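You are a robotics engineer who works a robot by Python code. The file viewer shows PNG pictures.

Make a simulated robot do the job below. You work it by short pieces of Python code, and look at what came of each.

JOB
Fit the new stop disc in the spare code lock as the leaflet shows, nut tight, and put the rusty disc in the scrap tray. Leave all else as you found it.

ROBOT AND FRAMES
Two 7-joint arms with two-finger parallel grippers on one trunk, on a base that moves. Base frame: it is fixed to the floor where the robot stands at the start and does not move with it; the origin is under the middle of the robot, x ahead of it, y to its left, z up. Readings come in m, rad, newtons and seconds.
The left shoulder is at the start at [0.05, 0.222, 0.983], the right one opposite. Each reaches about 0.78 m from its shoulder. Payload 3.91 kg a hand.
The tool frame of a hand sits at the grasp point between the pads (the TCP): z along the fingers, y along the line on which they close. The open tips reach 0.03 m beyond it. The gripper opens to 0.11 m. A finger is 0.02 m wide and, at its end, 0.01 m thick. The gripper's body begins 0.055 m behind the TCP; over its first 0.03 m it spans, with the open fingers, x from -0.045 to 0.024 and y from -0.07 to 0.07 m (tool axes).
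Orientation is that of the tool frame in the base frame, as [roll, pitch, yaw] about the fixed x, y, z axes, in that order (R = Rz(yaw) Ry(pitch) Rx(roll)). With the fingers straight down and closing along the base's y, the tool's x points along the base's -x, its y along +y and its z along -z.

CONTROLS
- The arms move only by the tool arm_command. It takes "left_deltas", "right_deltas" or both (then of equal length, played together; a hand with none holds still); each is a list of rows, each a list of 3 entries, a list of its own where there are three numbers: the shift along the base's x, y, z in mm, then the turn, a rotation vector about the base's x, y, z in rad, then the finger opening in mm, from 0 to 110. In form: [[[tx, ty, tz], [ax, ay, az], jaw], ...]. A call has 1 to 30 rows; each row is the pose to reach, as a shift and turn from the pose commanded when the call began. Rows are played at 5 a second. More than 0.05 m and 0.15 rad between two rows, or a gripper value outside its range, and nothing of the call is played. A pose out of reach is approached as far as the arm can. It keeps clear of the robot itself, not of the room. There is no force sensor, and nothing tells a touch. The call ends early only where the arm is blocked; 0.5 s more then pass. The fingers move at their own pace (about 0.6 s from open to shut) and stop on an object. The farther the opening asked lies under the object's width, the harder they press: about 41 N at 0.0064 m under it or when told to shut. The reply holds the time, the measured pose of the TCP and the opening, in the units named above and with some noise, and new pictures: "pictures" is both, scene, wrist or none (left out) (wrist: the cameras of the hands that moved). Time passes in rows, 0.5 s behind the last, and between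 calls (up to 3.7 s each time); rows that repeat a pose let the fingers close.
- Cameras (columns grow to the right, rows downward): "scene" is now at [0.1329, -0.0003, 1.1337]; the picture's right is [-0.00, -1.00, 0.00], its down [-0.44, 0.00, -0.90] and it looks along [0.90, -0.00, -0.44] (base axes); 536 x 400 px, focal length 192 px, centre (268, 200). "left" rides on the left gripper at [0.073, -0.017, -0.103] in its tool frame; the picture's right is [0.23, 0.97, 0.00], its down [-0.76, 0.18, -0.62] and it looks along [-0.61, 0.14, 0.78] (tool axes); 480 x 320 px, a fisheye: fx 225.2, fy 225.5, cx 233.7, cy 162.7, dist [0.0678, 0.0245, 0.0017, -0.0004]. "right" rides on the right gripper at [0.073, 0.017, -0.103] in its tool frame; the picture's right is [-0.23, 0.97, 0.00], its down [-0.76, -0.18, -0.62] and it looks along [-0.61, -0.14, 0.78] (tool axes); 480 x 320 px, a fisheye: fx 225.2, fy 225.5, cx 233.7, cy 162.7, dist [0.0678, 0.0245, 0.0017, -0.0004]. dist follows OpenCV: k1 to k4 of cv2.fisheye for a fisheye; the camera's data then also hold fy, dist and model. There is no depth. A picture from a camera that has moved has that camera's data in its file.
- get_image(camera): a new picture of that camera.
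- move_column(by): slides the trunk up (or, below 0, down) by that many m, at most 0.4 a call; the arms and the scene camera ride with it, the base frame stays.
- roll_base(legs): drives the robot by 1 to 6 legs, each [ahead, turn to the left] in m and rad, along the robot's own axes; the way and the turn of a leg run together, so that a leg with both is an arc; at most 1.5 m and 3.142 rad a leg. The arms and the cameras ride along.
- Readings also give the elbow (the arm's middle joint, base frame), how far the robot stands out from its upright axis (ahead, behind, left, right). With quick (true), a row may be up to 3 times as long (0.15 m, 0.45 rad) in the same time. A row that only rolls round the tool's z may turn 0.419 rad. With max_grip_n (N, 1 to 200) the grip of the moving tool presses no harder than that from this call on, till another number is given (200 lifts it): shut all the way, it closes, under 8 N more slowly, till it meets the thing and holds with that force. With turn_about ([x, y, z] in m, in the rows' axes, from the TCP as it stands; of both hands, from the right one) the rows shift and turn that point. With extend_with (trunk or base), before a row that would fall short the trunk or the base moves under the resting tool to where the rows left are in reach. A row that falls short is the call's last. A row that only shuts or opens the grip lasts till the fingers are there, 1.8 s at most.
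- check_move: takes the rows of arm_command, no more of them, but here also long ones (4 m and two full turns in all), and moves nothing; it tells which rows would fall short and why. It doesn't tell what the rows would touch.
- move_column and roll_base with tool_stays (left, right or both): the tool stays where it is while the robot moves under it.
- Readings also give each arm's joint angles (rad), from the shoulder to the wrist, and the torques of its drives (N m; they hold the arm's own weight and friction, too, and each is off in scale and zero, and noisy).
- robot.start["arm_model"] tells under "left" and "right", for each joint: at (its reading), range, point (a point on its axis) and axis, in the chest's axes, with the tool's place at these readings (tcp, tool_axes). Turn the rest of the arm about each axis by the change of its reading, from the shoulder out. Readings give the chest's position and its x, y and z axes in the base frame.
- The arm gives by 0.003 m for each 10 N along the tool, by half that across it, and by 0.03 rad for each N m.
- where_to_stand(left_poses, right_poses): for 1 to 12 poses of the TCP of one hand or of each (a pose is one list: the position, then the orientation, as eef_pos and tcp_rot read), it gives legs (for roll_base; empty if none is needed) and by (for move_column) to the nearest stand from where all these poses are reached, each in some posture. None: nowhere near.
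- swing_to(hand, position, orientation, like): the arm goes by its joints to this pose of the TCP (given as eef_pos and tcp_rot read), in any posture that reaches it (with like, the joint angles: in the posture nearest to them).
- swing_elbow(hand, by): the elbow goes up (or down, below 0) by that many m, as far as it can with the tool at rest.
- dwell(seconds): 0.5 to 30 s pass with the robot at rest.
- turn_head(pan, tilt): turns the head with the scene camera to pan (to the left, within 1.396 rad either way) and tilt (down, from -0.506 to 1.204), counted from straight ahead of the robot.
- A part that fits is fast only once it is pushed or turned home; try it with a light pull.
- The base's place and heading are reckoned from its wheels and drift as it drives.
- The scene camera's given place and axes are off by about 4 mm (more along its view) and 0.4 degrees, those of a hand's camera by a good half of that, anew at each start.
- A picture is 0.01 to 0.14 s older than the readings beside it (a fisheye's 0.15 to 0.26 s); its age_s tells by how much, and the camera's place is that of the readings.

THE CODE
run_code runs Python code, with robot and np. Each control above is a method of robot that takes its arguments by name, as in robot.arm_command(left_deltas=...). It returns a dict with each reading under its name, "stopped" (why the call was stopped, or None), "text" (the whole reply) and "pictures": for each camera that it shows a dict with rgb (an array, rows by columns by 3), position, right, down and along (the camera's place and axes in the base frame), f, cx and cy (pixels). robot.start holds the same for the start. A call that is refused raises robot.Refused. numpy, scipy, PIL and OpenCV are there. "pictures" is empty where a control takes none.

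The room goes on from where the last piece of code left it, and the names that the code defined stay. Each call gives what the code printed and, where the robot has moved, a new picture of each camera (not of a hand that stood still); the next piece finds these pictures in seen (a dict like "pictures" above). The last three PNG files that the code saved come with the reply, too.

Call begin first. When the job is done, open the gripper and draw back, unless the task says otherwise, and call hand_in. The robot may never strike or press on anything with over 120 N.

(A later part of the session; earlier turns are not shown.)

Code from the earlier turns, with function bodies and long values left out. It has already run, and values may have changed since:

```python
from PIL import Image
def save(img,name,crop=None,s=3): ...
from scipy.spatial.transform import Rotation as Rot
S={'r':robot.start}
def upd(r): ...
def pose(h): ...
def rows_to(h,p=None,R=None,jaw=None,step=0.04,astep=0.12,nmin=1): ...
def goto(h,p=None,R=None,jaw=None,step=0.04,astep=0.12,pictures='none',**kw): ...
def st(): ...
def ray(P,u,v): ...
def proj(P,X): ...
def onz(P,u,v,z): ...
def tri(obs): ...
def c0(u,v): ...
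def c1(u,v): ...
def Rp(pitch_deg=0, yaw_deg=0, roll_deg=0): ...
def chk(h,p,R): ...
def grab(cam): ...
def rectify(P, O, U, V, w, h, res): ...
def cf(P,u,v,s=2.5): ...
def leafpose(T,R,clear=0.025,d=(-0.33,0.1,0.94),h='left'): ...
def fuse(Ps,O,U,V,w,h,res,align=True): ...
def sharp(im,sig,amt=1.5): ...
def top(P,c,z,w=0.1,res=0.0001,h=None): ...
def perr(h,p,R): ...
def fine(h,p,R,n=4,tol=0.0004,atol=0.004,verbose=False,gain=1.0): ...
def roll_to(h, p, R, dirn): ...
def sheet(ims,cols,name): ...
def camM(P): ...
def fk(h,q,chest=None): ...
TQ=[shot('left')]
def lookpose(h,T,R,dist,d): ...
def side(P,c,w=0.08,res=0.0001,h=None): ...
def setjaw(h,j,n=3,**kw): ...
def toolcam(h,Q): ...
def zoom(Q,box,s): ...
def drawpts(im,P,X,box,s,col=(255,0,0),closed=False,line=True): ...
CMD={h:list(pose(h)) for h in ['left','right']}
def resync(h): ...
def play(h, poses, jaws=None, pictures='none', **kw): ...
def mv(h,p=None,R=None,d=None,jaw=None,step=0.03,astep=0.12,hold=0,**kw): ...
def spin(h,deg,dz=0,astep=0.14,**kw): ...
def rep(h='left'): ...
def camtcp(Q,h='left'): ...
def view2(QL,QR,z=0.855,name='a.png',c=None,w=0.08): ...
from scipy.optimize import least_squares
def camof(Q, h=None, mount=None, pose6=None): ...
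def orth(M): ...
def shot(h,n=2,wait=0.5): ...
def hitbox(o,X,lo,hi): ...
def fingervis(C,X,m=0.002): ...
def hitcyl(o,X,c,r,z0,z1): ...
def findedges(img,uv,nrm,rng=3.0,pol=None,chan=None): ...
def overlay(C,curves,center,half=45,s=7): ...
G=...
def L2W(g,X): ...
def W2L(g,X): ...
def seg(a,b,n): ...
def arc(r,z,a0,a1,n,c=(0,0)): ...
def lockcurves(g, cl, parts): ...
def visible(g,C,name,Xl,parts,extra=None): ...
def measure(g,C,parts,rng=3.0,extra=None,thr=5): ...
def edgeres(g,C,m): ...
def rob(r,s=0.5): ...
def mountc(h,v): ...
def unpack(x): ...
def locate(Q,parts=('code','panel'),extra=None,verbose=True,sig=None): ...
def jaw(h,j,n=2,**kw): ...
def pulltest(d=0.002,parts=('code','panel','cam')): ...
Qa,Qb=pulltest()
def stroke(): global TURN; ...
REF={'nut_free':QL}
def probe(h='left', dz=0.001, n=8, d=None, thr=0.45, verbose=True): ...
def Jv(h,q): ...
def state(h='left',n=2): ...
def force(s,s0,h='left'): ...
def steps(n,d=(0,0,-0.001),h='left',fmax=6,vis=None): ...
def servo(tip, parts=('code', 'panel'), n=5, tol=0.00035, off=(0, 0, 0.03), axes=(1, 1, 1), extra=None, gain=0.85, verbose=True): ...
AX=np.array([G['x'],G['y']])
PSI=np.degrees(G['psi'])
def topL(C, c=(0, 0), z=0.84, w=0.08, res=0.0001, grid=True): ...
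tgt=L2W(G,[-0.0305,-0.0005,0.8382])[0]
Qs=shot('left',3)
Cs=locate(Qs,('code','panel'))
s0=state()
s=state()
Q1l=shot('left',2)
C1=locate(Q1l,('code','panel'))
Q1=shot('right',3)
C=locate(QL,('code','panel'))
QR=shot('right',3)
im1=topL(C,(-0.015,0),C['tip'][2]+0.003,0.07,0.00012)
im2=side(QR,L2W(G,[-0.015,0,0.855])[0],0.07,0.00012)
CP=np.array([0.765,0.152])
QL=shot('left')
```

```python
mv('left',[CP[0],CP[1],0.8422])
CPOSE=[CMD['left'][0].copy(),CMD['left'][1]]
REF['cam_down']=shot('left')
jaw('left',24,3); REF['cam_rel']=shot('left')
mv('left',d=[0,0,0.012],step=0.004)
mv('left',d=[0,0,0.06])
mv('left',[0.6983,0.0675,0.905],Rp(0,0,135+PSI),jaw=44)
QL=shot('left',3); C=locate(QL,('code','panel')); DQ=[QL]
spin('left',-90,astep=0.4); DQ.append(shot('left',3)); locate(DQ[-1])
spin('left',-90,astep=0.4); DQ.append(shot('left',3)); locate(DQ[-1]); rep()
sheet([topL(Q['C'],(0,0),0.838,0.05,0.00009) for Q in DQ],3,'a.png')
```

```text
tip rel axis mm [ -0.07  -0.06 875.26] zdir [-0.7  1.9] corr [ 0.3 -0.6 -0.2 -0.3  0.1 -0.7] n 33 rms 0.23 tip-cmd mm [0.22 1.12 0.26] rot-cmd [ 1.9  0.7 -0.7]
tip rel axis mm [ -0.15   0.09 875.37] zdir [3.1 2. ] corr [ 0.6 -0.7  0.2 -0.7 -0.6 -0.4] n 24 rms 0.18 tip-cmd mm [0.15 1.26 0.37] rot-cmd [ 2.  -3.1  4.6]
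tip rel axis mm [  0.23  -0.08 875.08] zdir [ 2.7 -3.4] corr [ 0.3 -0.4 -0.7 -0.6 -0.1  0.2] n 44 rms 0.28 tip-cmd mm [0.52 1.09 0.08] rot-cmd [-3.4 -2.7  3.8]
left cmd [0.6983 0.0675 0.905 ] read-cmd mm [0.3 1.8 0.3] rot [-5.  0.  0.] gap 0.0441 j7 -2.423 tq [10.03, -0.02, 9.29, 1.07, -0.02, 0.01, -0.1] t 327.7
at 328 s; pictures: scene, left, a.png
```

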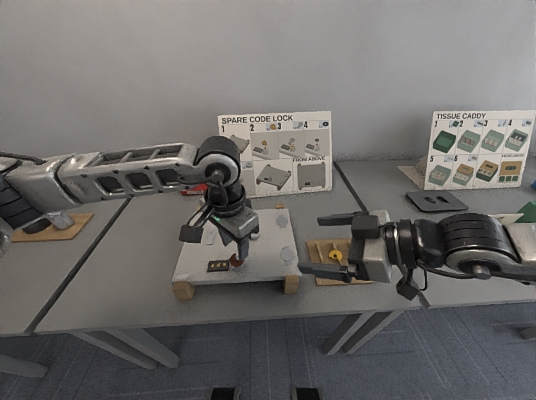

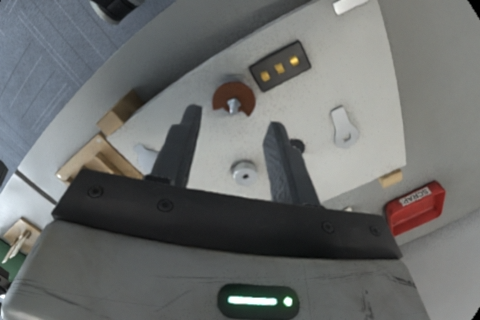

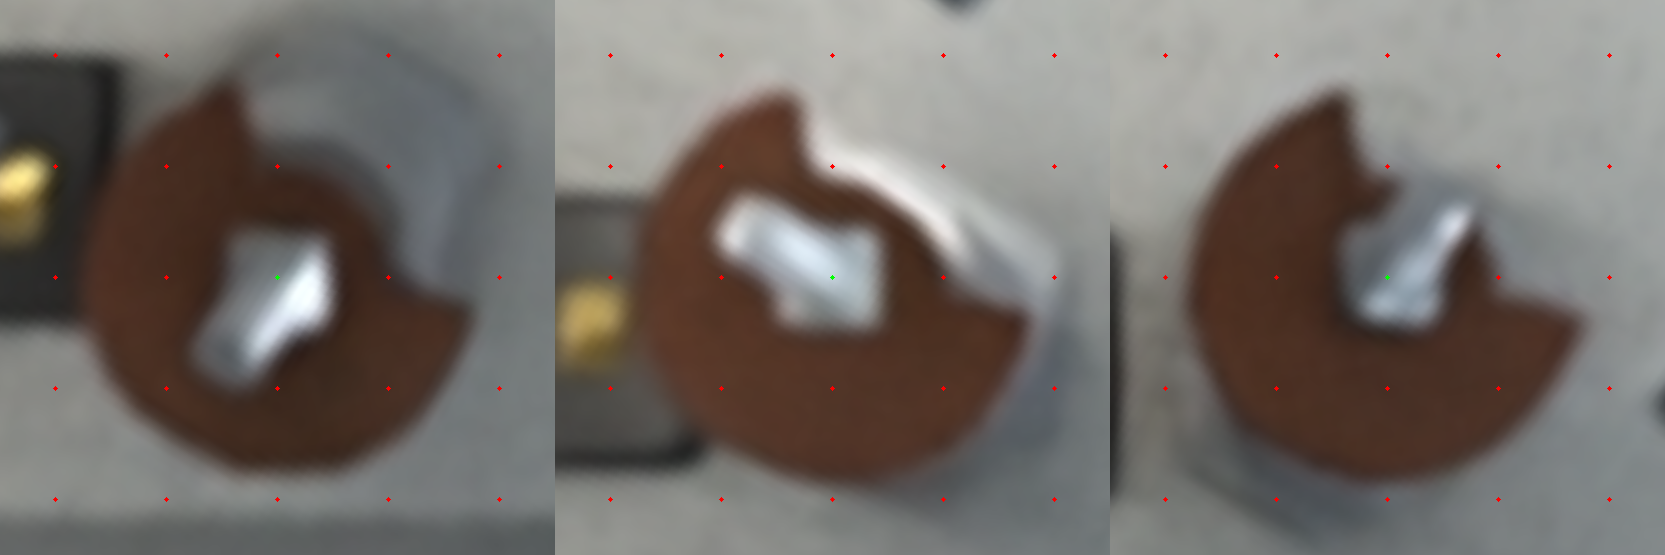

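```python
mv('left',[0.6983,0.0675,0.872],step=0.008)
Q,C=servo([AX[0],AX[1],0.842],('code','panel'),axes=(1,1,0),tol=0.0005)
mv('left',d=[0,0,0.8352-C['tip'][2]],step=0.003)
Q=shot('left'); C=locate(Q)
jaw('left',0,6,max_grip_n=20); rep()
Qs=shot('left',3); Cs=locate(Qs,('code','panel')); REF['disc_seated']=Qs; QR=shot('right',3); REF['disc_seated_R']=QR
s0=state()
mv('left',d=[0,0,0.005],step=0.001); s=state(); print(force(s,s0).round(1))
Q1l=shot('left',2); C1=locate(Q1l,('code','panel')); Q1=shot('right',3); REF['disc_5']=Q1l
sheet([topL(Cs,(0,0),0.838,0.06,0.00012),topL(C1,(0,0),C1['tip'][2]+0.003,0.06,0.00012),side(QR,[AX[0],AX[1],0.842],0.06,0.00012),side(Q1,[AX[0],AX[1],0.842],0.06,0.00012)],2,'a.png')
```

```text
servo err [ 0.2  -0.28  0.  ] zdir [ 2.3 -4.3] n 44
tip rel axis mm [  1.08   0.31 834.48] zdir [ 1.5 -4.6] corr [ 0.2 -0.3 -0.8 -0.5  0.   0.4] n 44 rms 0.31 tip-cmd mm [ 1.37  1.48 -0.96] rot-cmd [-4.6 -1.5  3.5]
left cmd [0.6983 0.0675 0.8654] read-cmd mm [ 1.   1.  -0.3] rot [-6. -1.  3.] gap 0.035 j7 -2.436 tq [9.6, -0.54, 9.43, 1.25, -0.03, 0.03, -0.07] t 332.7
tip rel axis mm [  0.83   0.06 834.36] zdir [ 1.1 -5.9] corr [ 0.3 -0.2 -1.  -0.4  0.   0.1] n 44 rms 0.33 tip-cmd mm [ 1.13  1.24 -1.09] rot-cmd [-5.9 -1.1  3. ]
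[-0.4  0.2  0.7]
tip rel axis mm [  0.08  -0.13 839.28] zdir [ 1.  -4.7] corr [ 0.   0.1 -0.3 -0.3  0.   0.4] n 44 rms 0.19 tip-cmd mm [ 0.37  1.04 -1.16] rot-cmd [-4.7 -1.   3.9]
at 338 s; pictures: scene, left, a.png
```

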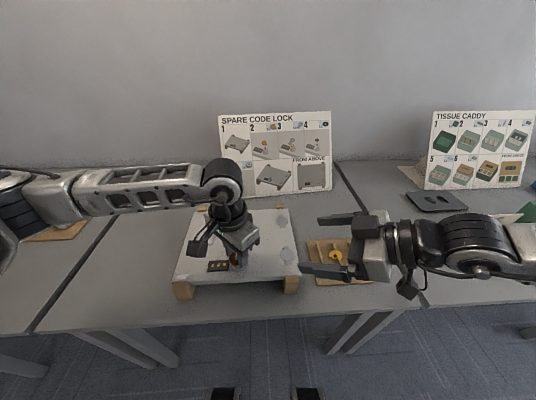

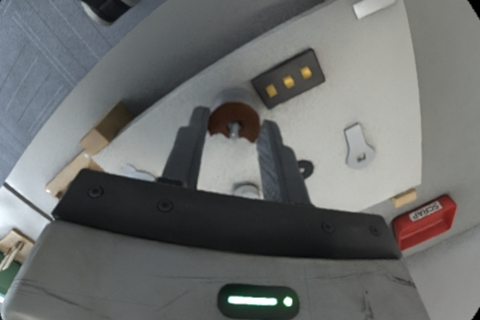

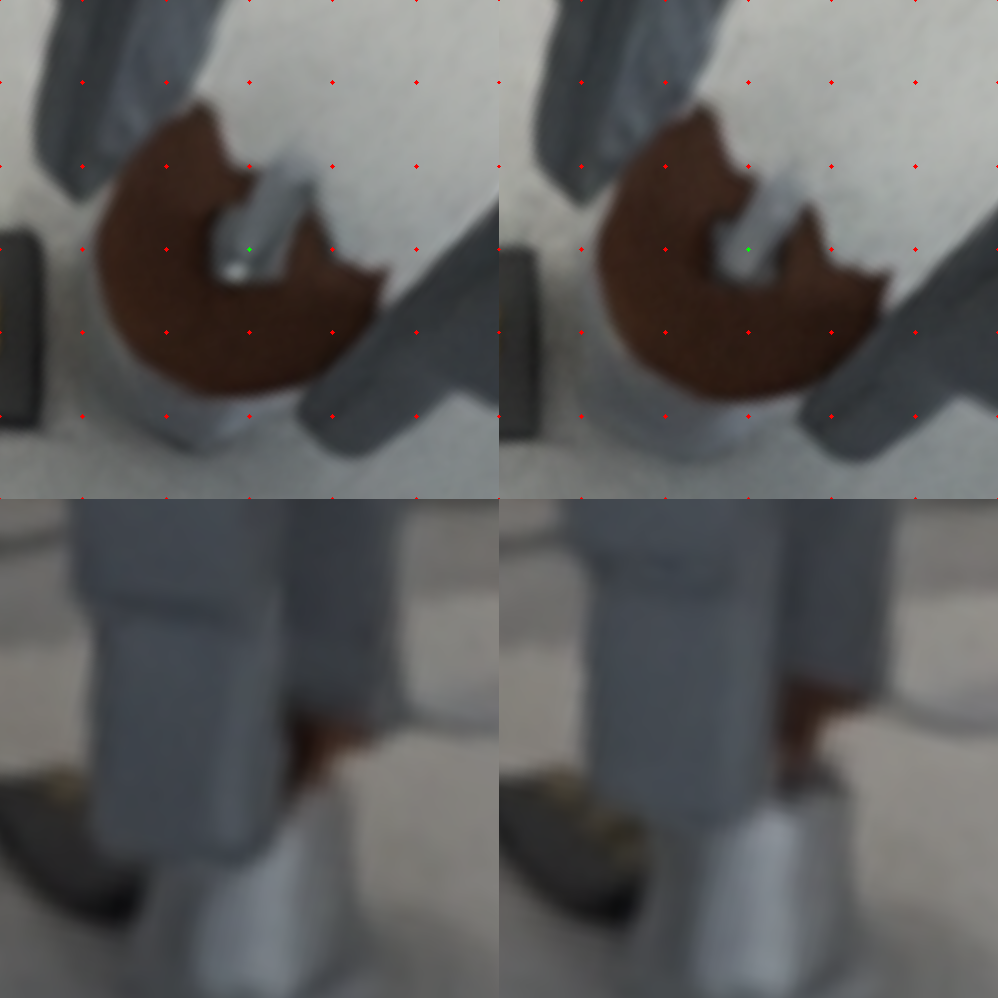

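```python
mv('left',d=[0,0,0.024],step=0.002)
QL=shot('left',3); C=locate(QL,('code','panel')); REF['disc_up']=QL
im1=topL(C,(0,0),C['tip'][2]+0.004,0.06,0.0001)
RP=np.array([0.85,0.066])
mv('left',d=[0,0,0.012])
mv('left',[RP[0],RP[1],0.905])
mv('left',[RP[0],RP[1],0.8465],step=0.015); rep()
o=steps(9,d=(0,0,-0.0008),fmax=2.0)
QL=shot('left'); REF['rusty_down']=QL
sheet([im1,top(camof(QL),RP,0.815,0.06,0.0001)],2,'a.png')
```

```text
tip rel axis mm [  0.09   0.07 863.62] zdir [ 1.3 -5.2] corr [ 0.6  0.9  0.   0.4 -0.3  0.1] n 44 rms 0.18 tip-cmd mm [ 0.38  1.25 -0.83] rot-cmd [-5.2 -1.3  4.1]
left cmd [0.85   0.066  0.8465] read-cmd mm [-0.3  1.2 -1.1] rot [-4. -3.  3.] gap 0.035 j7 -2.941 tq [12.21, -0.01, 8.62, 1.14, -0.08, -0.07, -0.05] t 344.6
cmd z 0.8457 read [ 1.   0.8 -1.2] fk [-0.3 -0.6 -1. ] F [ 0.7 -0.2  0. ] 
cmd z 0.8449 read [ 1.   0.9 -1.2] fk [-0.3 -0.6 -1. ] F [-0.1  0.4  0.3] 
cmd z 0.8441 read [ 1.3  0.2 -1.8] fk [ 0.1 -0.2 -2. ] F [0.2 0.2 0.8] 
cmd z 0.8433 read [ 0.1 -0.2 -3.1] fk [-0.2  0.  -3.6] F [0.6 0.7 0.5] 
cmd z 0.8425 read [ 1.4  0.1 -3.4] fk [-0.9 -0.5 -3.9] F [0.2 0.4 0.7] 
cmd z 0.8417 read [ 1.4  0.  -3.5] fk [-0.7 -0.5 -4. ] F [0.  0.6 3. ]
at 355 s; pictures: scene, left, a.png
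```

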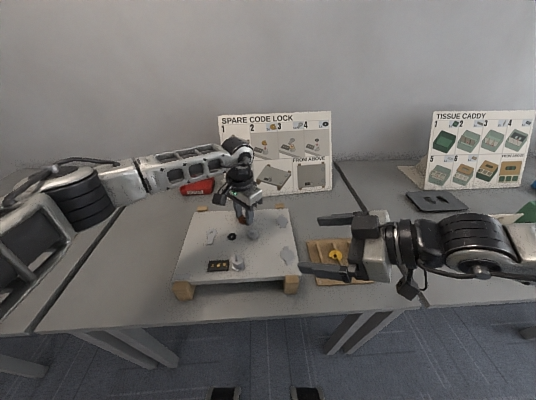

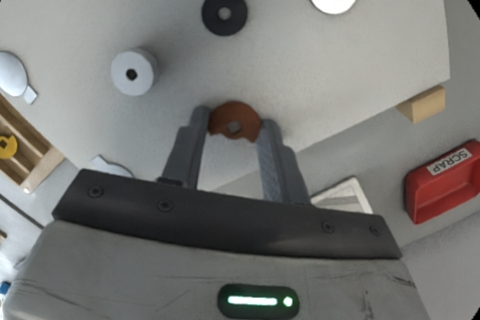

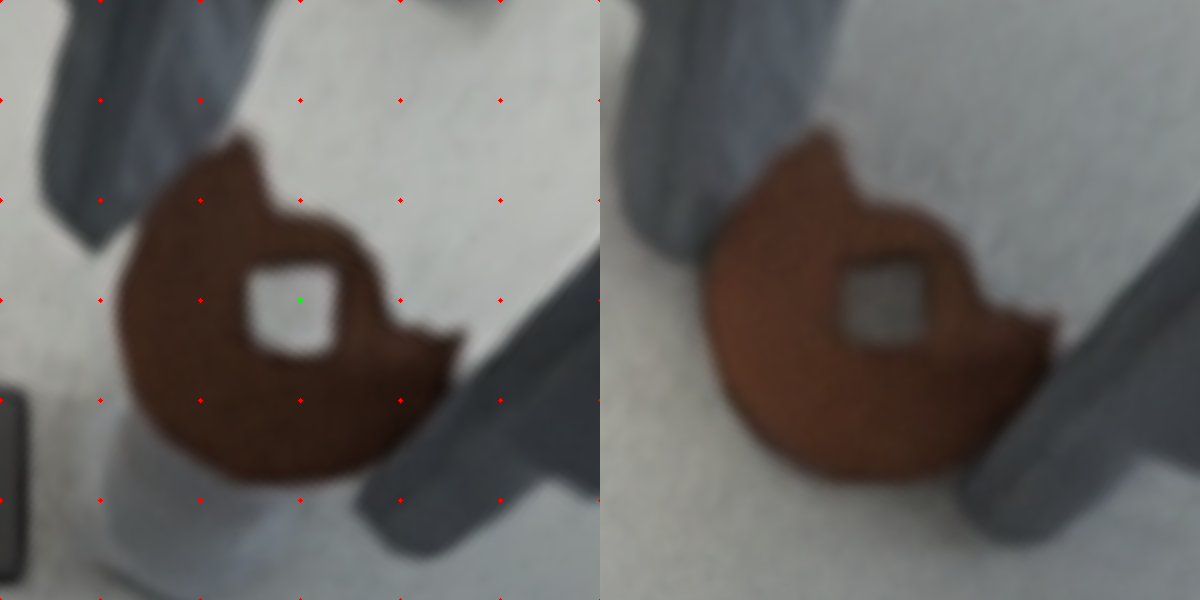

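```python
mv('left',[RP[0],RP[1],0.8427])
RPOSE=[CMD['left'][0].copy(),CMD['left'][1]]
jaw('left',44,3)
mv('left',d=[0,0,0.012],step=0.004)
mv('left',d=[0,0,0.06])
mv('left',[0.6983,0.0675,0.905],Rp(0,0,0))
BQ=[shot('left',3)]; locate(BQ[-1])
spin('left',150,astep=0.4); BQ.append(shot('left',3)); locate(BQ[-1])
mv('left',d=[0,0,0.06])
mv('left',[0.70,0.30,0.99],Rp(0,0,0))
resync('right'); RHOME=[CMD['right'][0].copy(),CMD['right'][1]]
R=Rp(60,60); p=lookpose('right',[0.6986,0.0687,0.845],R,0.12,(-0.28,-0.05,0.96)); print(p)
mv('right',p+[-0.02,-0.04,0.04],R); mv('right',p,R,step=0.015); rep('right')
QRs=shot('right',4)
sheet([topL(Q['C'],(0,0),0.835,0.05,0.00009) for Q in BQ]+[sharp(side(QRs,[AX[0],AX[1],0.842],0.05,0.00009),5,1)],3,'a.png')
```

```text
tip rel axis mm [ -0.59   0.84 874.98] zdir [ 3.  -0.4] corr [-0.5  0.  -0.2 -0.6  0.3 -0.2] n 46 rms 0.23 tip-cmd mm [-0.3   2.02 -0.02] rot-cmd [-0.4 -3.   3.3]
tip rel axis mm [  0.43  -0.05 874.85] zdir [-4.9 -1.6] corr [ 0.1 -0.2  0.7 -0.4  0.3 -1.2] n 39 rms 0.23 tip-cmd mm [ 0.72  1.13 -0.15] rot-cmd [-1.6  4.9 -1.6]
[0.71277273 0.07123291 0.88518584]
right cmd [0.7128 0.0712 0.8852] read-cmd mm [0.1 0.3 1.2] rot [0. 3. 3.] gap 0.11 j7 -2.225 tq [10.56, 0.09, 5.99, 2.67, -0.49, -0.42, -0.08] t 370.9
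at 371 s; pictures: scene, right, left, a.png
```

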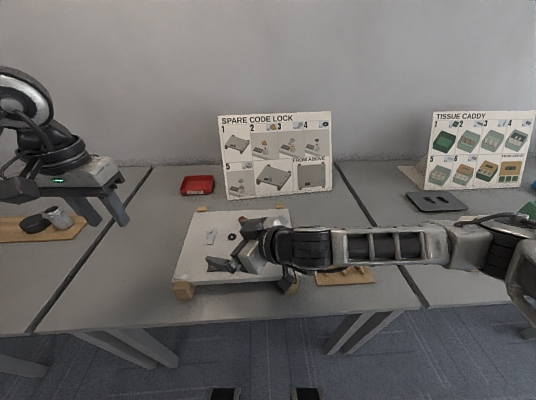

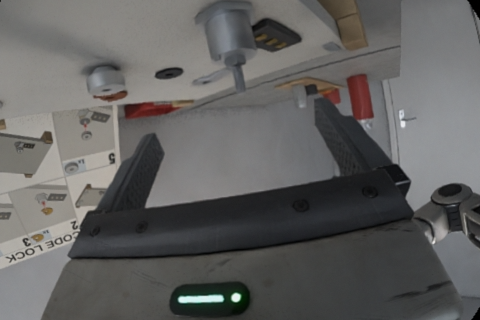

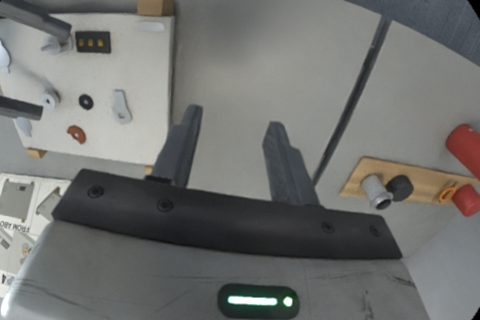

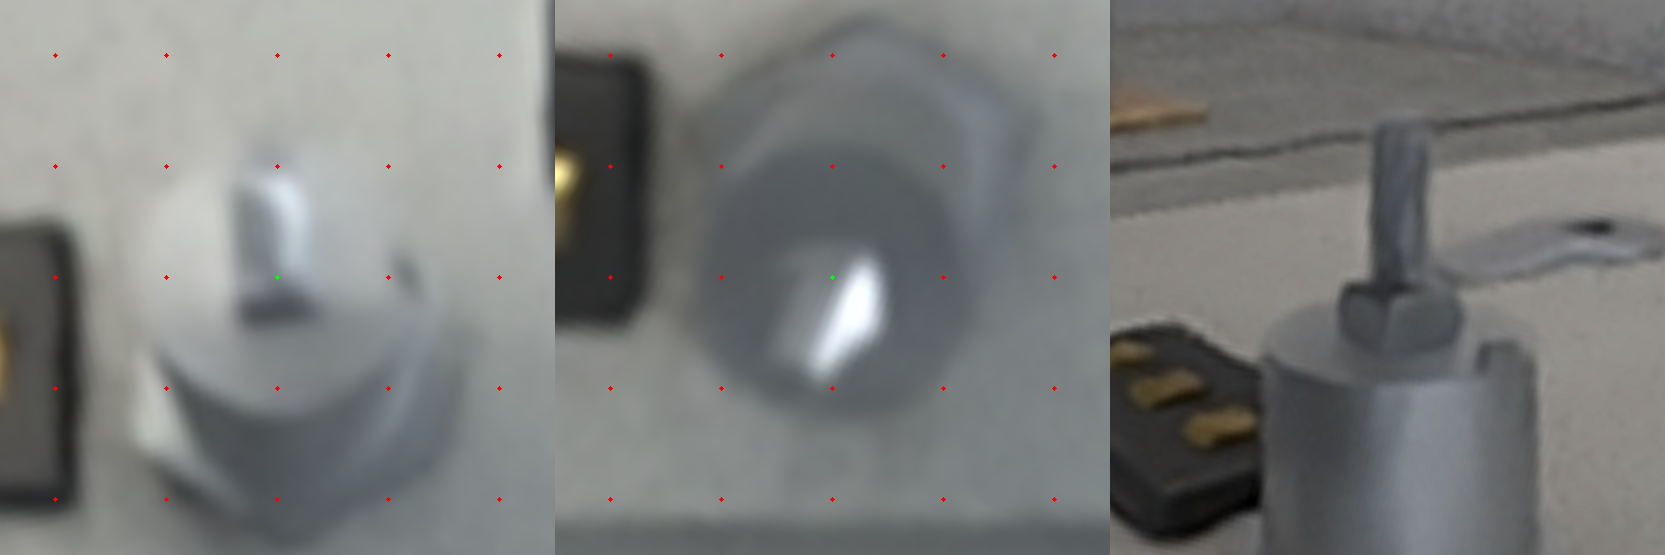

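```python
mv('right',p+[-0.02,-0.04,0.04],R); mv('right',RHOME[0],RHOME[1]); rep('right')
DM=dict(ro=0.018,ri=0.0103,half=np.radians(57.5),hs=0.00465,t=0.003)
def disc_outline(D=DM):
    # disc frame: x toward the notch's middle, z up, top face at z=0; points, tangents, outward normals
    P=[];T=[];N=[];nm=[]
    def add(X,t,n,k): P.append(X);T.append(t);N.append(n);nm.extend([k]*len(X))
    h=D['half']
    X,t=arc(D['ro'],0,h+0.12,2*np.pi-h-0.12,36); add(X,t,X/np.linalg.norm(X,axis=1)[:,None],'out')
    X,t=arc(D['ri'],0,-h+0.22,h-0.22,10); add(X,t,X/np.linalg.norm(X,axis=1)[:,None],'in')
    for s in(1,-1):
        e=np.array([np.cos(h),s*np.sin(h),0]); X,t=seg(e*(D['ri']+0.001),e*(D['ro']-0.001),4); add(X,t,np.tile([np.sin(h),-s*np.cos(h),0],(4,1)),'rad')
    for k in range(4):
        a=np.pi/4+k*np.pi/2; n=np.array([np.cos(a),np.sin(a),0]); u=np.array([-n[1],n[0],0])
        X,t=seg(n*D['hs']-u*D['hs']*0.65,n*D['hs']+u*D['hs']*0.65,4); add(X,t,np.tile(-n,(4,1)),'hole')
    return np.vstack(P),np.vstack(T),np.vstack(N),np.array(nm)
def yellow(f): return (f[...,0]+f[...,1])/2-f[...,2]-0.22*f.mean(-1)
def satur(f): return 120*((f[...,0]+f[...,1])/2-f[...,2])/(f.mean(-1)+25)
def rusty(f): return 200*(f[...,0]-f[...,2])/(f.mean(-1)+25)
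def fitdisc(Cs,c0,R0,chan=satur,rngs=(5,4,3,2,2),free=(1,1,1,1,1,1),thr=4,D=DM,prior=None,verbose=True):
    x=np.zeros(7); fr=np.array(list(free)+[1],float)
    sg=np.where(fr>0,[0.01,0.01,0.01,0.5,0.5,0.5,0.0003],1e-6) if prior is None else np.array(prior)
    P,T,N,nm=disc_outline(D)
    def posex(x): return np.array(c0)+x[:3],Rot.from_rotvec(x[3:6]).as_matrix()@R0
    for rng in rngs:
        c,R=posex(x); ms=[]
        for C in Cs:
            o=R.T@(C['position']-c); near=((o-P)*N).sum(1)>0; Pz=P.copy(); Pz[:,2]=np.where(near,-D['t'],0)
            Xw=c+(Pz+N*x[6])@R.T; uv=proj(C,Xw); t=proj(C,Xw+1e-4*T@R.T)-uv; t/=np.linalg.norm(t,axis=1)[:,None]; nr=np.stack([t[:,1],-t[:,0]],1)
            sgn=np.sign(((proj(C,Xw+1e-4*N@R.T)-uv)*nr).sum(1)); nr*=sgn[:,None]
            off,mag=findedges(C['rgb'],uv,nr,rng,pol=-np.ones(len(uv)),chan=chan)
            w=np.clip((mag-thr)/10,0,1)*fingervis(C,Xw,0.0008); ms.append((Pz,uv+nr*off[:,None],nr,w))
        def res(x,pr=True):
            c,R=posex(x); r=[rob(((proj(C,c+(m[0]+N*x[6])@R.T)-m[1])*m[2]).sum(1)*m[3])/0.5 for C,m in zip(Cs,ms)]
            return np.concatenate(r+([x/sg] if pr else []))
        s=least_squares(res,x,x_scale=[1e-3]*3+[0.05]*3+[1e-4]); x=s.x
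    c,R=posex(x); r=res(x,False)*0.5
    if verbose: print('disc c',(c*1000).round(2),'normal',R[:,2].round(3),'tilt',np.degrees(np.arccos(abs(R[2,2]))).round(1),'notch az',np.degrees(np.arctan2(R[1,0],R[0,0])).round(1),'grow',(x[6]*1000).round(2),'rms',np.sqrt((r**2).sum()/sum((m[3]**2).sum() for m in ms)).round(2))
    return c,R,[c+m[0][m[3]>0]@R.T for m in ms]
Cs=[camof(Q) for Q in TQ]
R0=(Rot.from_euler('x',-25,degrees=True)*Rot.from_euler('z',147,degrees=True)).as_matrix()
c,Rd,pts=fitdisc(Cs,[0.744,-0.189,0.786],R0,rngs=(7,6,5,4,3,2,2))
sheet([overlay(C,[X],c,35,7) for C,X in zip(Cs,pts)],3,'a.png')
```

```text
right cmd [ 0.6666 -0.1092  0.9473] read-cmd mm [ 1.1 -3.6  1.8] rot [ 0. -1.  1.] gap 0.11 j7 -3.032 tq [6.13, -0.99, 4.83, 0.97, -0.11, -0.87, -0.04] t 373.7
disc c [ 747.62 -188.69  779.32] normal [-0.068  0.633  0.771] tilt 39.6 notch az 150.2 grow 0.8 rms 0.63
at 374 s; pictures: scene, right, a.png
```

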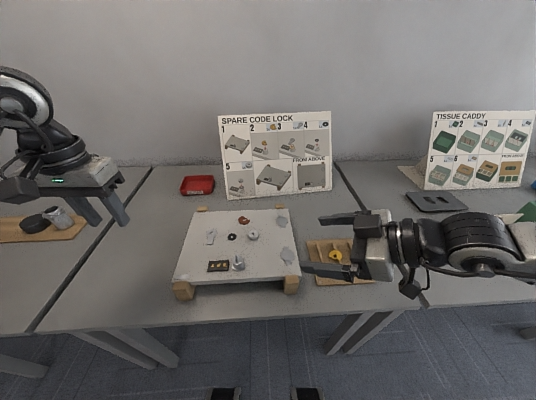

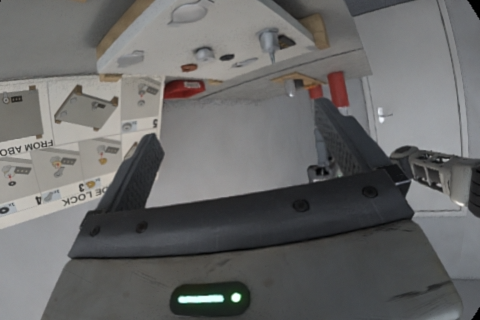

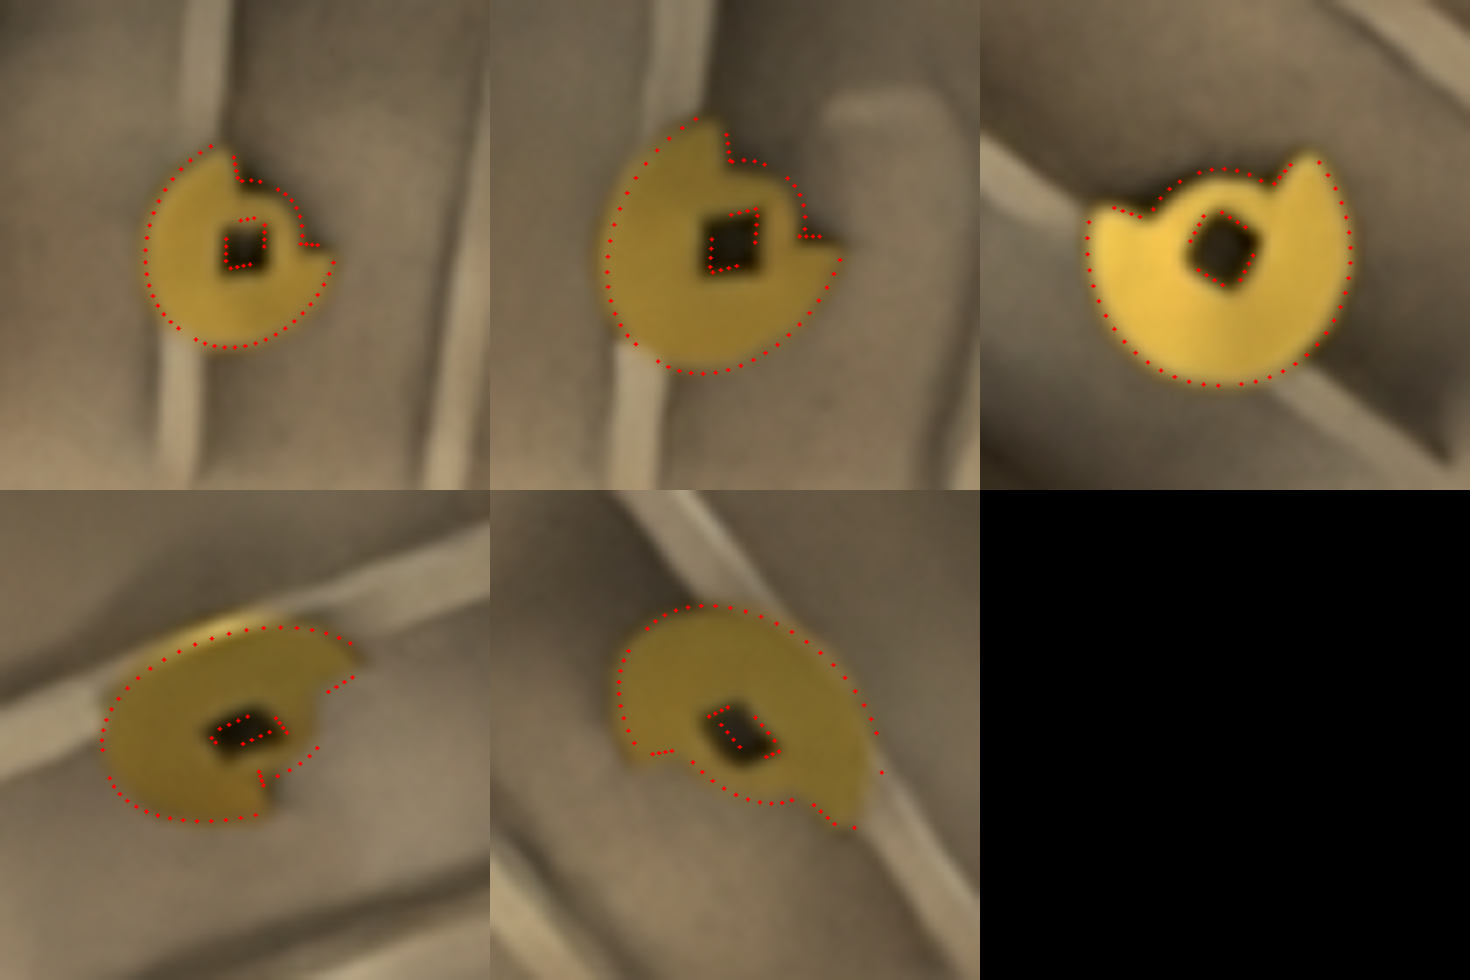

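```python
ims=[]
for i in [1,2,3,4]:
    im=top(Cs[i],(0.735,-0.19),0.775,0.17,0.00025); ims.append(im)
sheet(ims,2,'a.png')
```

```text
at 374 s; pictures: a.png
```

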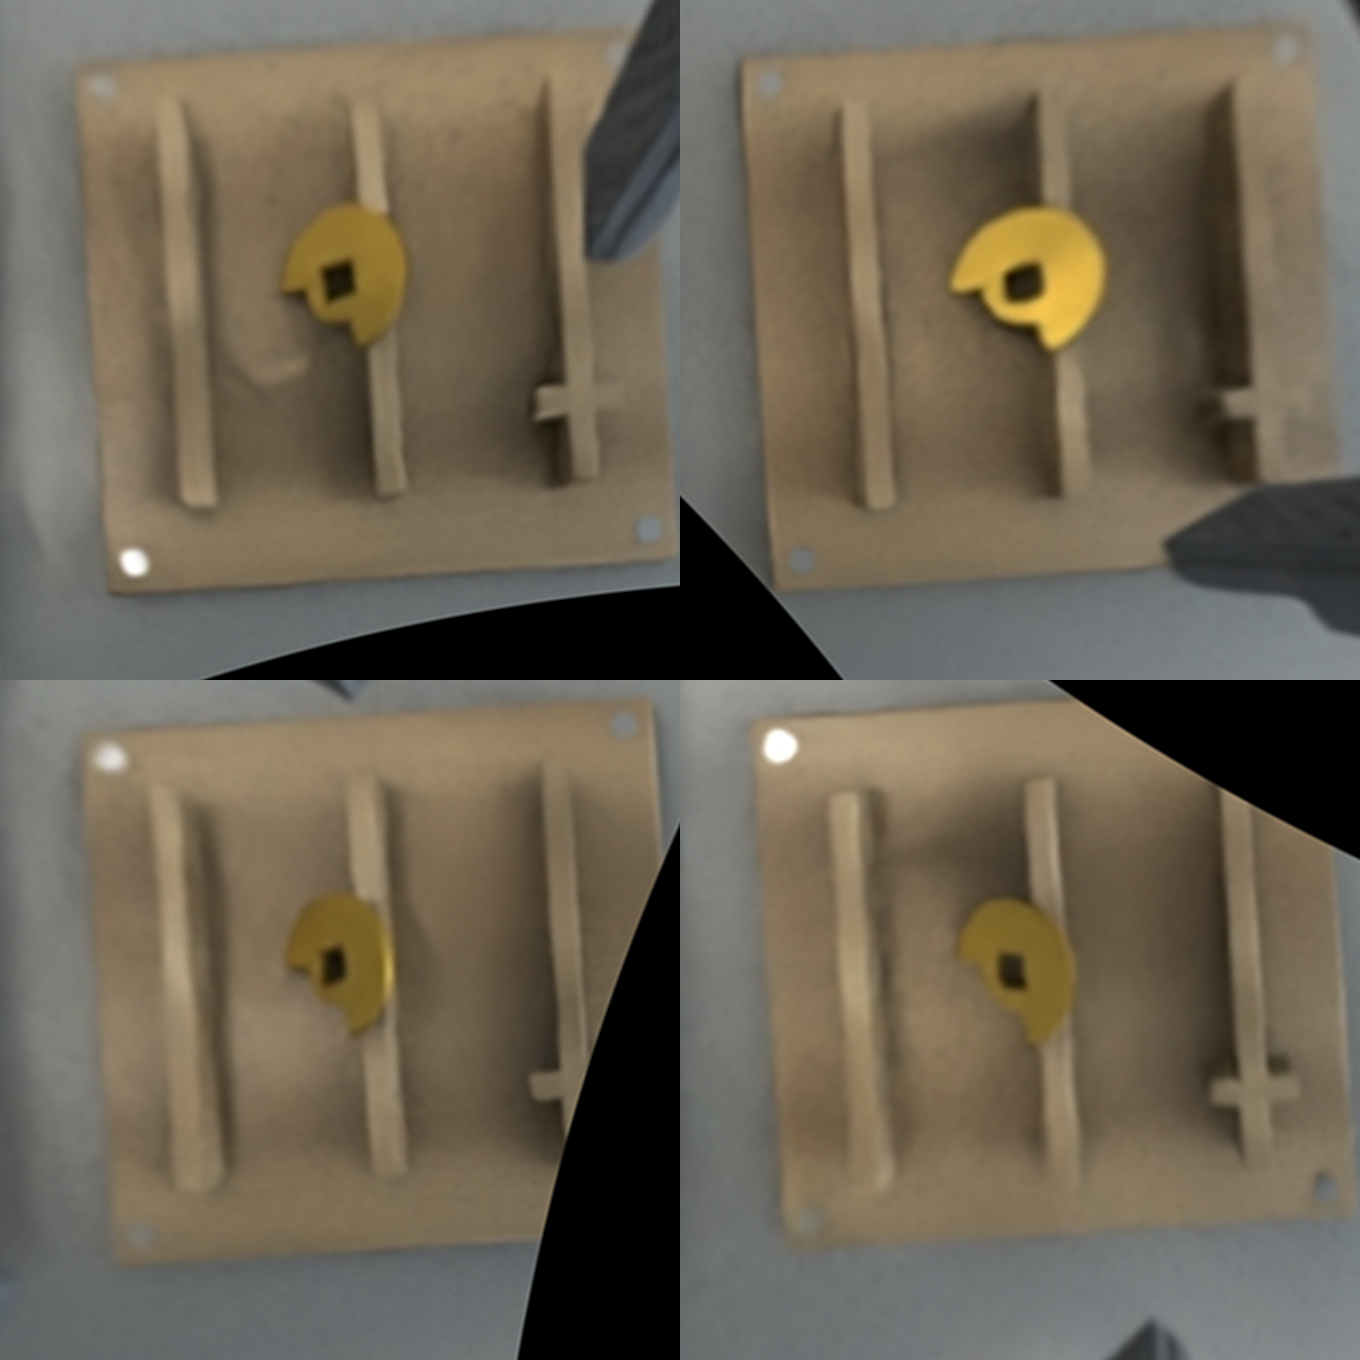

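```python
def fromtop(k,u,v):
    u-=680*(k%2); v-=680*(k//2); X=np.array([0.735-(v-339.5)*0.00025,-0.19-(u-339.5)*0.00025,0.775]); C=Cs[k+1]; uv=proj(C,X)[0]; return (C,uv[0],uv[1])
pts={'screwBL':[(0,103,87),(1,770,84),(2,110,758),(3,780,746)],'screwFL':[(0,134,562),(1,802,560),(2,140,1235),(3,808,1222)],'screwBR':[(1,1286,48),(2,624,725)],'screwFR':[(0,649,529),(3,1324,1188)],
'cross':[(0,579,402),(1,1267,402),(3,1253,1090)],'midF':[(0,390,490),(1,1074,494),(2,387,1174)],'midB':[(0,365,100),(2,363,778),(3,1040,782)],'leftB':[(0,170,100),(1,853,103),(2,163,787),(3,844,795)],'leftF':[(0,199,502),(1,880,508),(2,192,1189)]}
RK={}
for n,l in pts.items():
    X,e=tri([fromtop(*a) for a in l]); RK[n]=X; print(n,(X*1000).round(1),e)
```

```text
screwBL [ 803.4 -127.9  767.6] [array([0.4, 0.1]), array([0.1, 0.1]), array([0.2, 0.3]), array([ 0.7, -0.6])]
screwFL [ 679.9 -135.8  767.9] [array([0.7, 0.2]), array([ 0.6, -0.1]), array([-0.1,  0.4]), array([ 1.2, -0.4])]
screwBR [ 812.  -261.6  768.1] [array([-0.1, -0.1]), array([-0.2,  0.2])]
screwFR [ 688.6 -269.   768. ] [array([1.2, 0.3]), array([ 1. , -0.1])]
cross [ 718.6 -248.4  779. ] [array([0.3, 0.5]), array([ 0.3, -0.5]), array([0.9, 0.1])]
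midF [ 696.6 -202.5  777.7] [array([ 0.1, -0.4]), array([0.3, 0.3]), array([ 0.1, -0. ])]
midB [ 794.6 -195.9  776. ] [array([0.4, 0.4]), array([0.5, 0.1]), array([ 0.6, -0.6])]
leftB [ 791.6 -148.1  779.5] [array([ 0.7, -0. ]), array([-0.3,  0.2]), array([-0.1,  0.1]), array([ 0.2, -0.4])]
leftF [ 693.2 -154.9  778.2] [array([ 1. , -0.5]), array([0.1, 0.8]), array([-0.2, -0.2])]
at 374 s; pictures: none, as the robot has not moved
```

```python
for t in (0.0,0.0015,0.003):
    for ch in (yellow,satur):
        D=dict(DM); D['t']=t
        cc,RR,_=fitdisc(Cs,c,Rd,chan=ch,D=D,rngs=(4,3,2,2))
rail=np.array([np.cos(0.067),np.sin(0.067),0])
def Rtilt(tilt,phi):
    # roll 90+psi puts the camera on the right (up-slope) side and closes along the rail
    return Rot.from_rotvec(-rail*np.radians(tilt))*Rp(0,0,90+PSI+phi)
Rt=Rtilt(34,12); print(Rt.as_matrix().round(3))
```

```text
disc c [ 747.98 -189.76  777.95] normal [-0.035  0.498  0.867] tilt 29.9 notch az 147.7 grow 0.15 rms 0.52
disc c [ 747.74 -189.56  777.88] normal [-0.067  0.592  0.803] tilt 36.6 notch az 147.9 grow 1.35 rms 0.63
disc c [ 747.97 -189.39  778.68] normal [-0.021  0.525  0.851] tilt 31.7 notch az 147.9 grow -0.04 rms 0.51
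disc c [ 747.69 -189.13  778.6 ] normal [-0.068  0.616  0.785] tilt 38.3 notch az 149.3 grow 1.11 rms 0.63
disc c [ 747.97 -189.02  779.29] normal [-0.023  0.549  0.836] tilt 33.3 notch az 149.0 grow -0.27 rms 0.48
disc c [ 747.64 -188.69  779.32] normal [-0.068  0.634  0.77 ] tilt 39.6 notch az 150.2 grow 0.8 rms 0.63
[[ 0.261 -0.965  0.037]
 [-0.795 -0.237 -0.558]
 [ 0.547  0.116 -0.829]]
at 374 s; pictures: none, as the robot has not moved
```

```python
resync('right')
mv('right',[0.68,-0.17,1.02],Rp(30,35)); rep('right')
mv('right',[0.66,-0.40,1.05],Rp(0,0)); rep('right')
cd,Rd,_=fitdisc(Cs,c,Rd,chan=yellow,rngs=(4,3,2,2))
Rt=Rtilt(33.5,12)
nt=-Rt.apply([0,0,1]); up=Rt.apply([1,0,0])
tipg=cd-0.003*nt+0.002*up
print('tip goal',tipg)
mv('left',[0.72,0.05,0.99],Rp(0,0,60),jaw=46)
mv('left',tipg+nt*0.16,Rt); rep()
mv('left',tipg+nt*0.09,Rt,step=0.02); rep()
Qa=shot('left',3); QS=shot('scene',2)
Ca=camof(Qa); c2,R2,pts=fitdisc([Ca],cd,Rd,chan=yellow,rngs=(4,3,2))
Image.fromarray(overlay(Ca,pts,c2,60,7)).save('a.png')
```

```text
!! off right [ -7.2  40.2 -48.4] [ 0.267 -0.222  0.325] time_s: 374.5
left_eef_pos: [0.701, 0.302, 0.9888]
left_tcp_rot: [-3.14, 0.005, -3.137]
left_finger_gap: 0.0439
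left_joint angles: [1.491, 1.199, -1.216, 2.025, -1.473, 1.831, -2.307]
left_joint torques: [6.89, 0.16, 9.01, -0.48, -0.06, -0.04, -0.08]
left_elbow: [0.4986, 0.4949, 1.1031]
right_eef_po
Traceback (most recent call last):
  File "code51", line 3, in <module>
    mv('right',[0.68,-0.17,1.02],Rp(30,35)); rep('right')
    ~~^^^^^^^^^^^^^^^^^^^^^^^^^^^^^^^^^^^^^
  File "code21", line 31, in mv
    return play(h,ps+[ps[-1]]*hold,**kw)
  File "code21", line 20, in play
    print('!! off',h,(e*1000).round(1),er.round(3),r['text'][:300]); raise RuntimeError('move fell short')
                                                                     ^^^^^^^^^^^^^^^^^^^^^^^^^^^^^^^^^^^^^
RuntimeError: move fell short
at 375 s; pictures: scene, right
```

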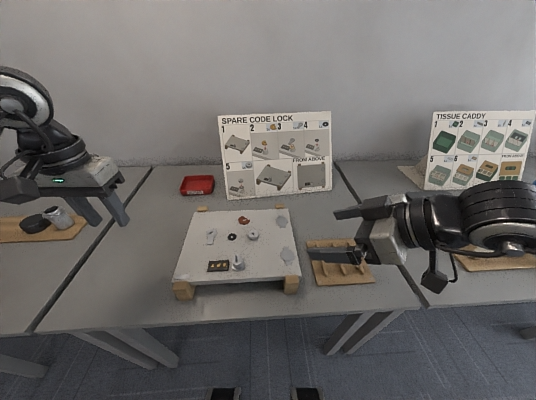

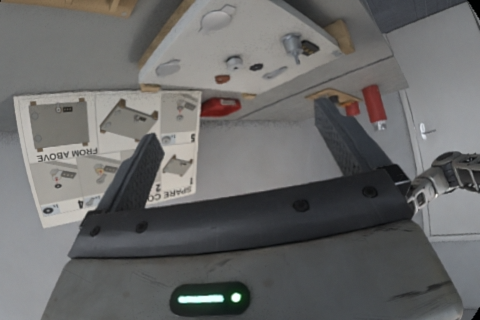

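```python
print(S['r']['text'][-900:]); st(); resync('right')
chk('right',[0.72,-0.13,1.03],Rp(30,35))
chk('right',[0.72,-0.17,1.03],Rp(10,20))
```

```text
, 2.025, -1.473, 1.831, -2.307]
left_joint torques: [6.89, 0.16, 9.01, -0.48, -0.06, -0.04, -0.08]
left_elbow: [0.4986, 0.4949, 1.1031]
right_eef_pos: [0.6728, -0.1298, 0.9716]
right_tcp_rot: [3.089, 0.867, -2.237]
right_finger_gap: 0.11
right_joint angles: [1.772, 1.337, -1.838, 2.51, -1.852, 0.648, -2.766]
right_joint torques: [6.12, -1.8, 4.88, -0.33, -0.2, -0.67, -0.03]
right_elbow: [0.4591, -0.5084, 1.1194]
right hand out of reach, approached as far as the arm can: row 3 (row 3: joint 4 at its end (1 is at the shoulder); short by 0.014 m and 0.122 rad)
right joints allow a turn about the tool's z of: [5.76, -0.175]
trunk travel left (down, up): [-0.348, 0.135]
robot x, y, heading: [0.3213, -0.0013, 0.001]
stands out: [0.425, 0.293, 0.56, 0.568]
chest position: [0.3223, 0.0003, 1.1062]
chest axes: [[1.0, 0.0018, 0.0], [-0.0018, 1.0, 0.0], [0.0, 0.0, 1.0]]
head pan, tilt: [0.0, 0.702]
left [0.701  0.302  0.9888] [-3.14   0.005 -3.137] 0.0439 [ 1.49  1.2  -1.22  2.02 -1.47  1.83 -2.31]
right [ 0.6728 -0.1298  0.9716] [ 3.089  0.867 -2.237] 0.11 [ 1.77  1.34 -1.84  2.51 -1.85  0.65 -2.77]
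t 374.5 base [0.3213, -0.0013, 0.001] chest [0.3223, 0.0003, 1.1062]
every row is in reach
every row is in reach
at 375 s; pictures: scene
```

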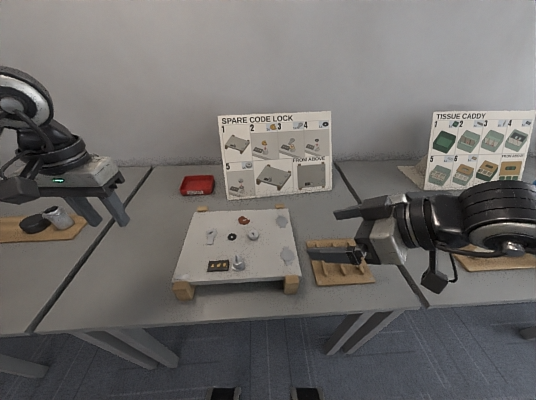

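```python
mv('right',[0.72,-0.17,1.03],Rp(10,20)); rep('right')
mv('right',[0.68,-0.40,1.05],Rp(0,0)); rep('right')
cd,Rd,_=fitdisc(Cs,c,Rd,chan=yellow,rngs=(4,3,2,2))
Rt=Rtilt(33.5,12)
nt=-Rt.apply([0,0,1]); up=Rt.apply([1,0,0])
tipg=cd-0.003*nt+0.002*up
print('tip goal',tipg)
mv('left',[0.72,0.05,0.99],Rp(0,0,60),jaw=46)
mv('left',tipg+nt*0.16,Rt); rep()
mv('left',tipg+nt*0.09,Rt,step=0.02); rep()
Qa=shot('left',3)
Ca=camof(Qa); c2,R2,pts=fitdisc([Ca],cd,Rd,chan=yellow,rngs=(4,3,2))
Image.fromarray(overlay(Ca,pts,c2,60,7)).save('a.png')
```

```text
right cmd [ 0.72 -0.17  1.03] read-cmd mm [0.4 0.1 0.3] rot [ 3. -4.  2.] gap 0.11 j7 -2.33 tq [9.99, -1.86, 5.36, -1.83, -0.27, -0.17, -0.03] t 376.6
right cmd [ 0.68 -0.4   1.05] read-cmd mm [ 0.9 -0.4 -0.7] rot [ 5. -2.  6.] gap 0.11 j7 -2.653 tq [6.42, -5.77, 5.4, -1.08, 0.02, 0.11, -0.04] t 378.5
disc c [ 747.97 -189.02  779.29] normal [-0.023  0.549  0.836] tilt 33.3 notch az 149.0 grow -0.27 rms 0.48
tip goal [ 0.74860716 -0.19227541  0.77786972]
left cmd [ 0.7427 -0.1042  0.9113] read-cmd mm [ 1.   0.9 -0.3] rot [-3.  3.  1.] gap 0.0457 j7 0.052 tq [10.2, -0.77, 10.59, 2.34, -0.03, -0.7, -0.05] t 383.0
left cmd [ 0.7453 -0.1427  0.8529] read-cmd mm [ 0.7 -0.7  1.5] rot [ 0.  3. -1.] gap 0.0457 j7 0.014 tq [10.78, -1.16, 9.94, 3.28, -0.06, -0.55, -0.04] t 384.3
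disc c [ 748.45 -190.5   776.51] normal [-0.089  0.583  0.808] tilt 36.1 notch az 151.1 grow -0.09 rms 0.28
at 385 s; pictures: scene, right, left, a.png
```

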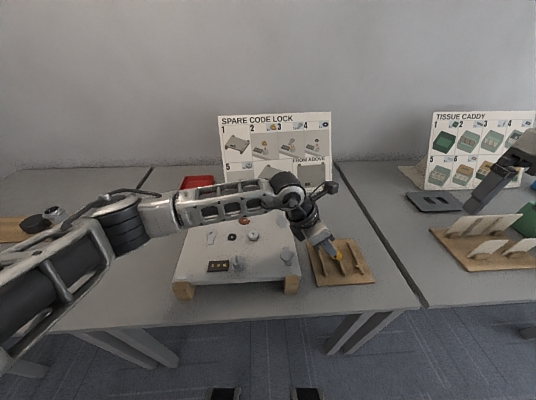

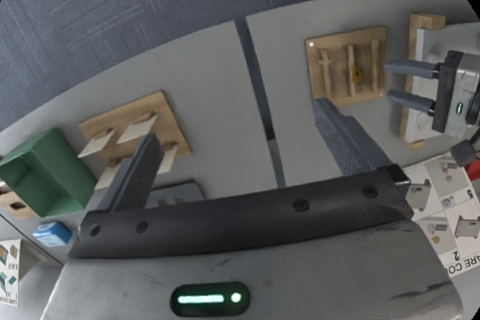

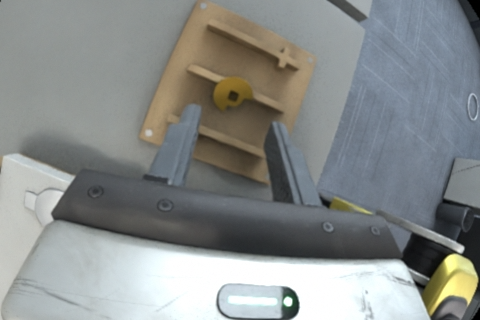

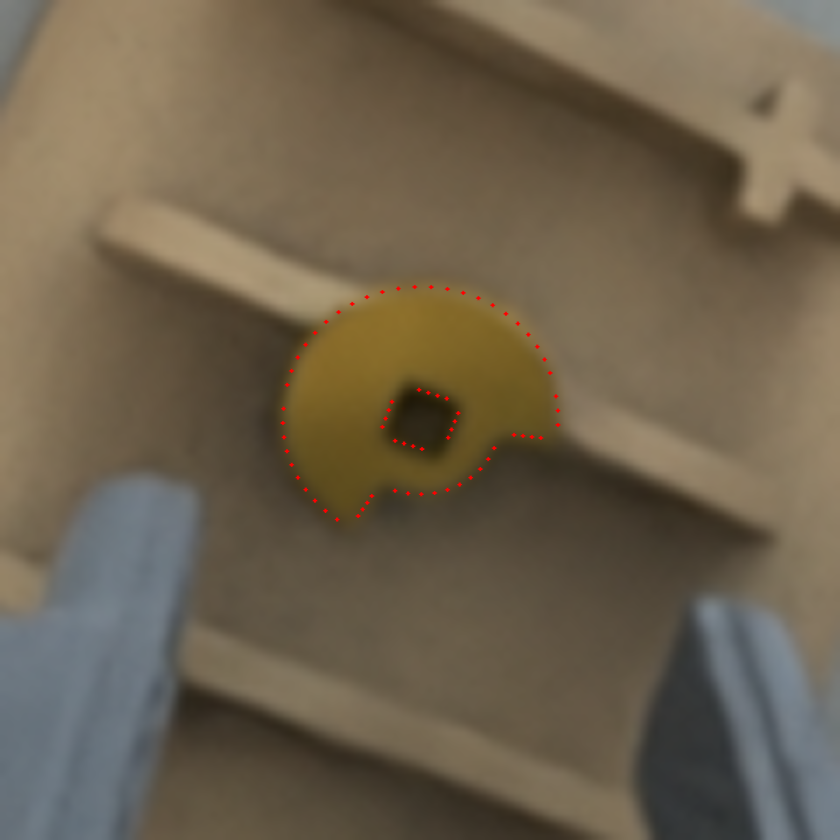

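```python
tipg=cd-0.003*nt+0.003*up
mv('left',tipg+nt*0.06,Rt,step=0.01,jaw=44); Qb=shot('left',3)
s0=state()
mv('left',tipg+nt*0.042,Rt,step=0.005); rep(); Qc=shot('left',3); print(force(state(),s0).round(1))
c3,R3,pts=fitdisc(Cs+[Ca,camof(Qb),camof(Qc)],cd,Rd,chan=yellow,rngs=(4,3,2))
def disc_in_tool(Q,c,R,chan=yellow,prior=(0.003,0.003,0.003,0.03,0.03,0.1,0.0003),rngs=(4,3,2)):
    C=camof(Q); cc,RR,pts=fitdisc([C],c,R,chan=chan,rngs=rngs,prior=prior)
    ct=C['tR'].T@(cc-C['tp']); Rt_=C['tR'].T@RR
    print(' in tool mm',(ct*1000).round(2),'normal',Rt_[:,2].round(3),'notch az',np.degrees(np.arctan2(Rt_[1,0],Rt_[0,0])).round(1))
    return C,cc,RR,pts,ct,Rt_
C,cc,RR,pts,ct,_=disc_in_tool(Qc,c3,R3)
QRr=shot('right',3); QS=shot('scene',3)
sheet([overlay(C,pts,cc,50,7),zoom(QRr,(320,0,480,160),700/160),zoom(QS,(250,170,390,310),5)],3,'a.png')
```

```text
left cmd [ 0.7473 -0.1699  0.8134] read-cmd mm [ 0.3  1.  -1.1] rot [1. 1. 0.] gap 0.0442 j7 -0.038 tq [10.3, -1.85, 9.33, 2.98, 0.03, -0.59, -0.14] t 388.8
[0.6 0.3 0.3]
disc c [ 748.01 -189.17  779.38] normal [-0.028  0.55   0.835] tilt 33.4 notch az 148.9 grow -0.28 rms 0.54
disc c [ 746.77 -189.1   776.79] normal [-0.059  0.561  0.826] tilt 34.3 notch az 151.2 grow -0.15 rms 0.37
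 in tool mm [-3.76  0.61 40.77] normal [-0.019  0.019 -1.   ] notch az 140.4
at 391 s; pictures: scene, left
```

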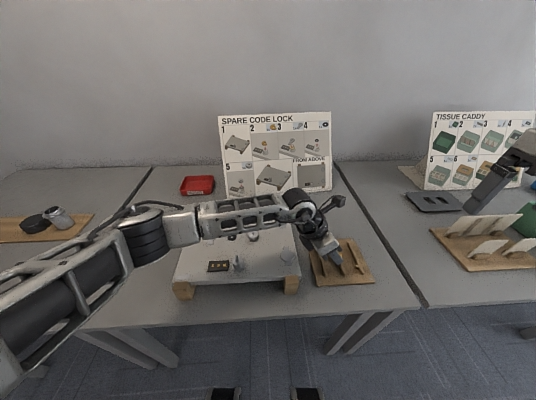

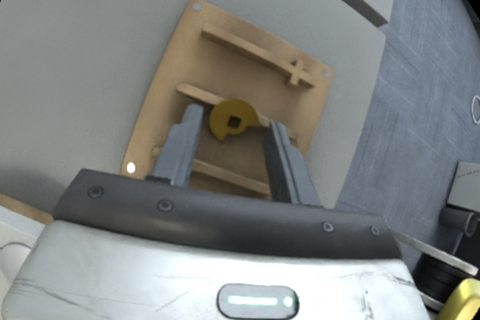

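```python
Image.fromarray(overlay(C,pts,cc,50,7)).save('a.png')
sheet([zoom(QRr,(320,0,480,160),700/160),zoom(QS,(250,170,390,310),5)],2,'b.png')
print(S['r']['left_elbow'])
```

```text
[0.6473, 0.2097, 0.986]
at 391 s; pictures: a.png, b.png
```

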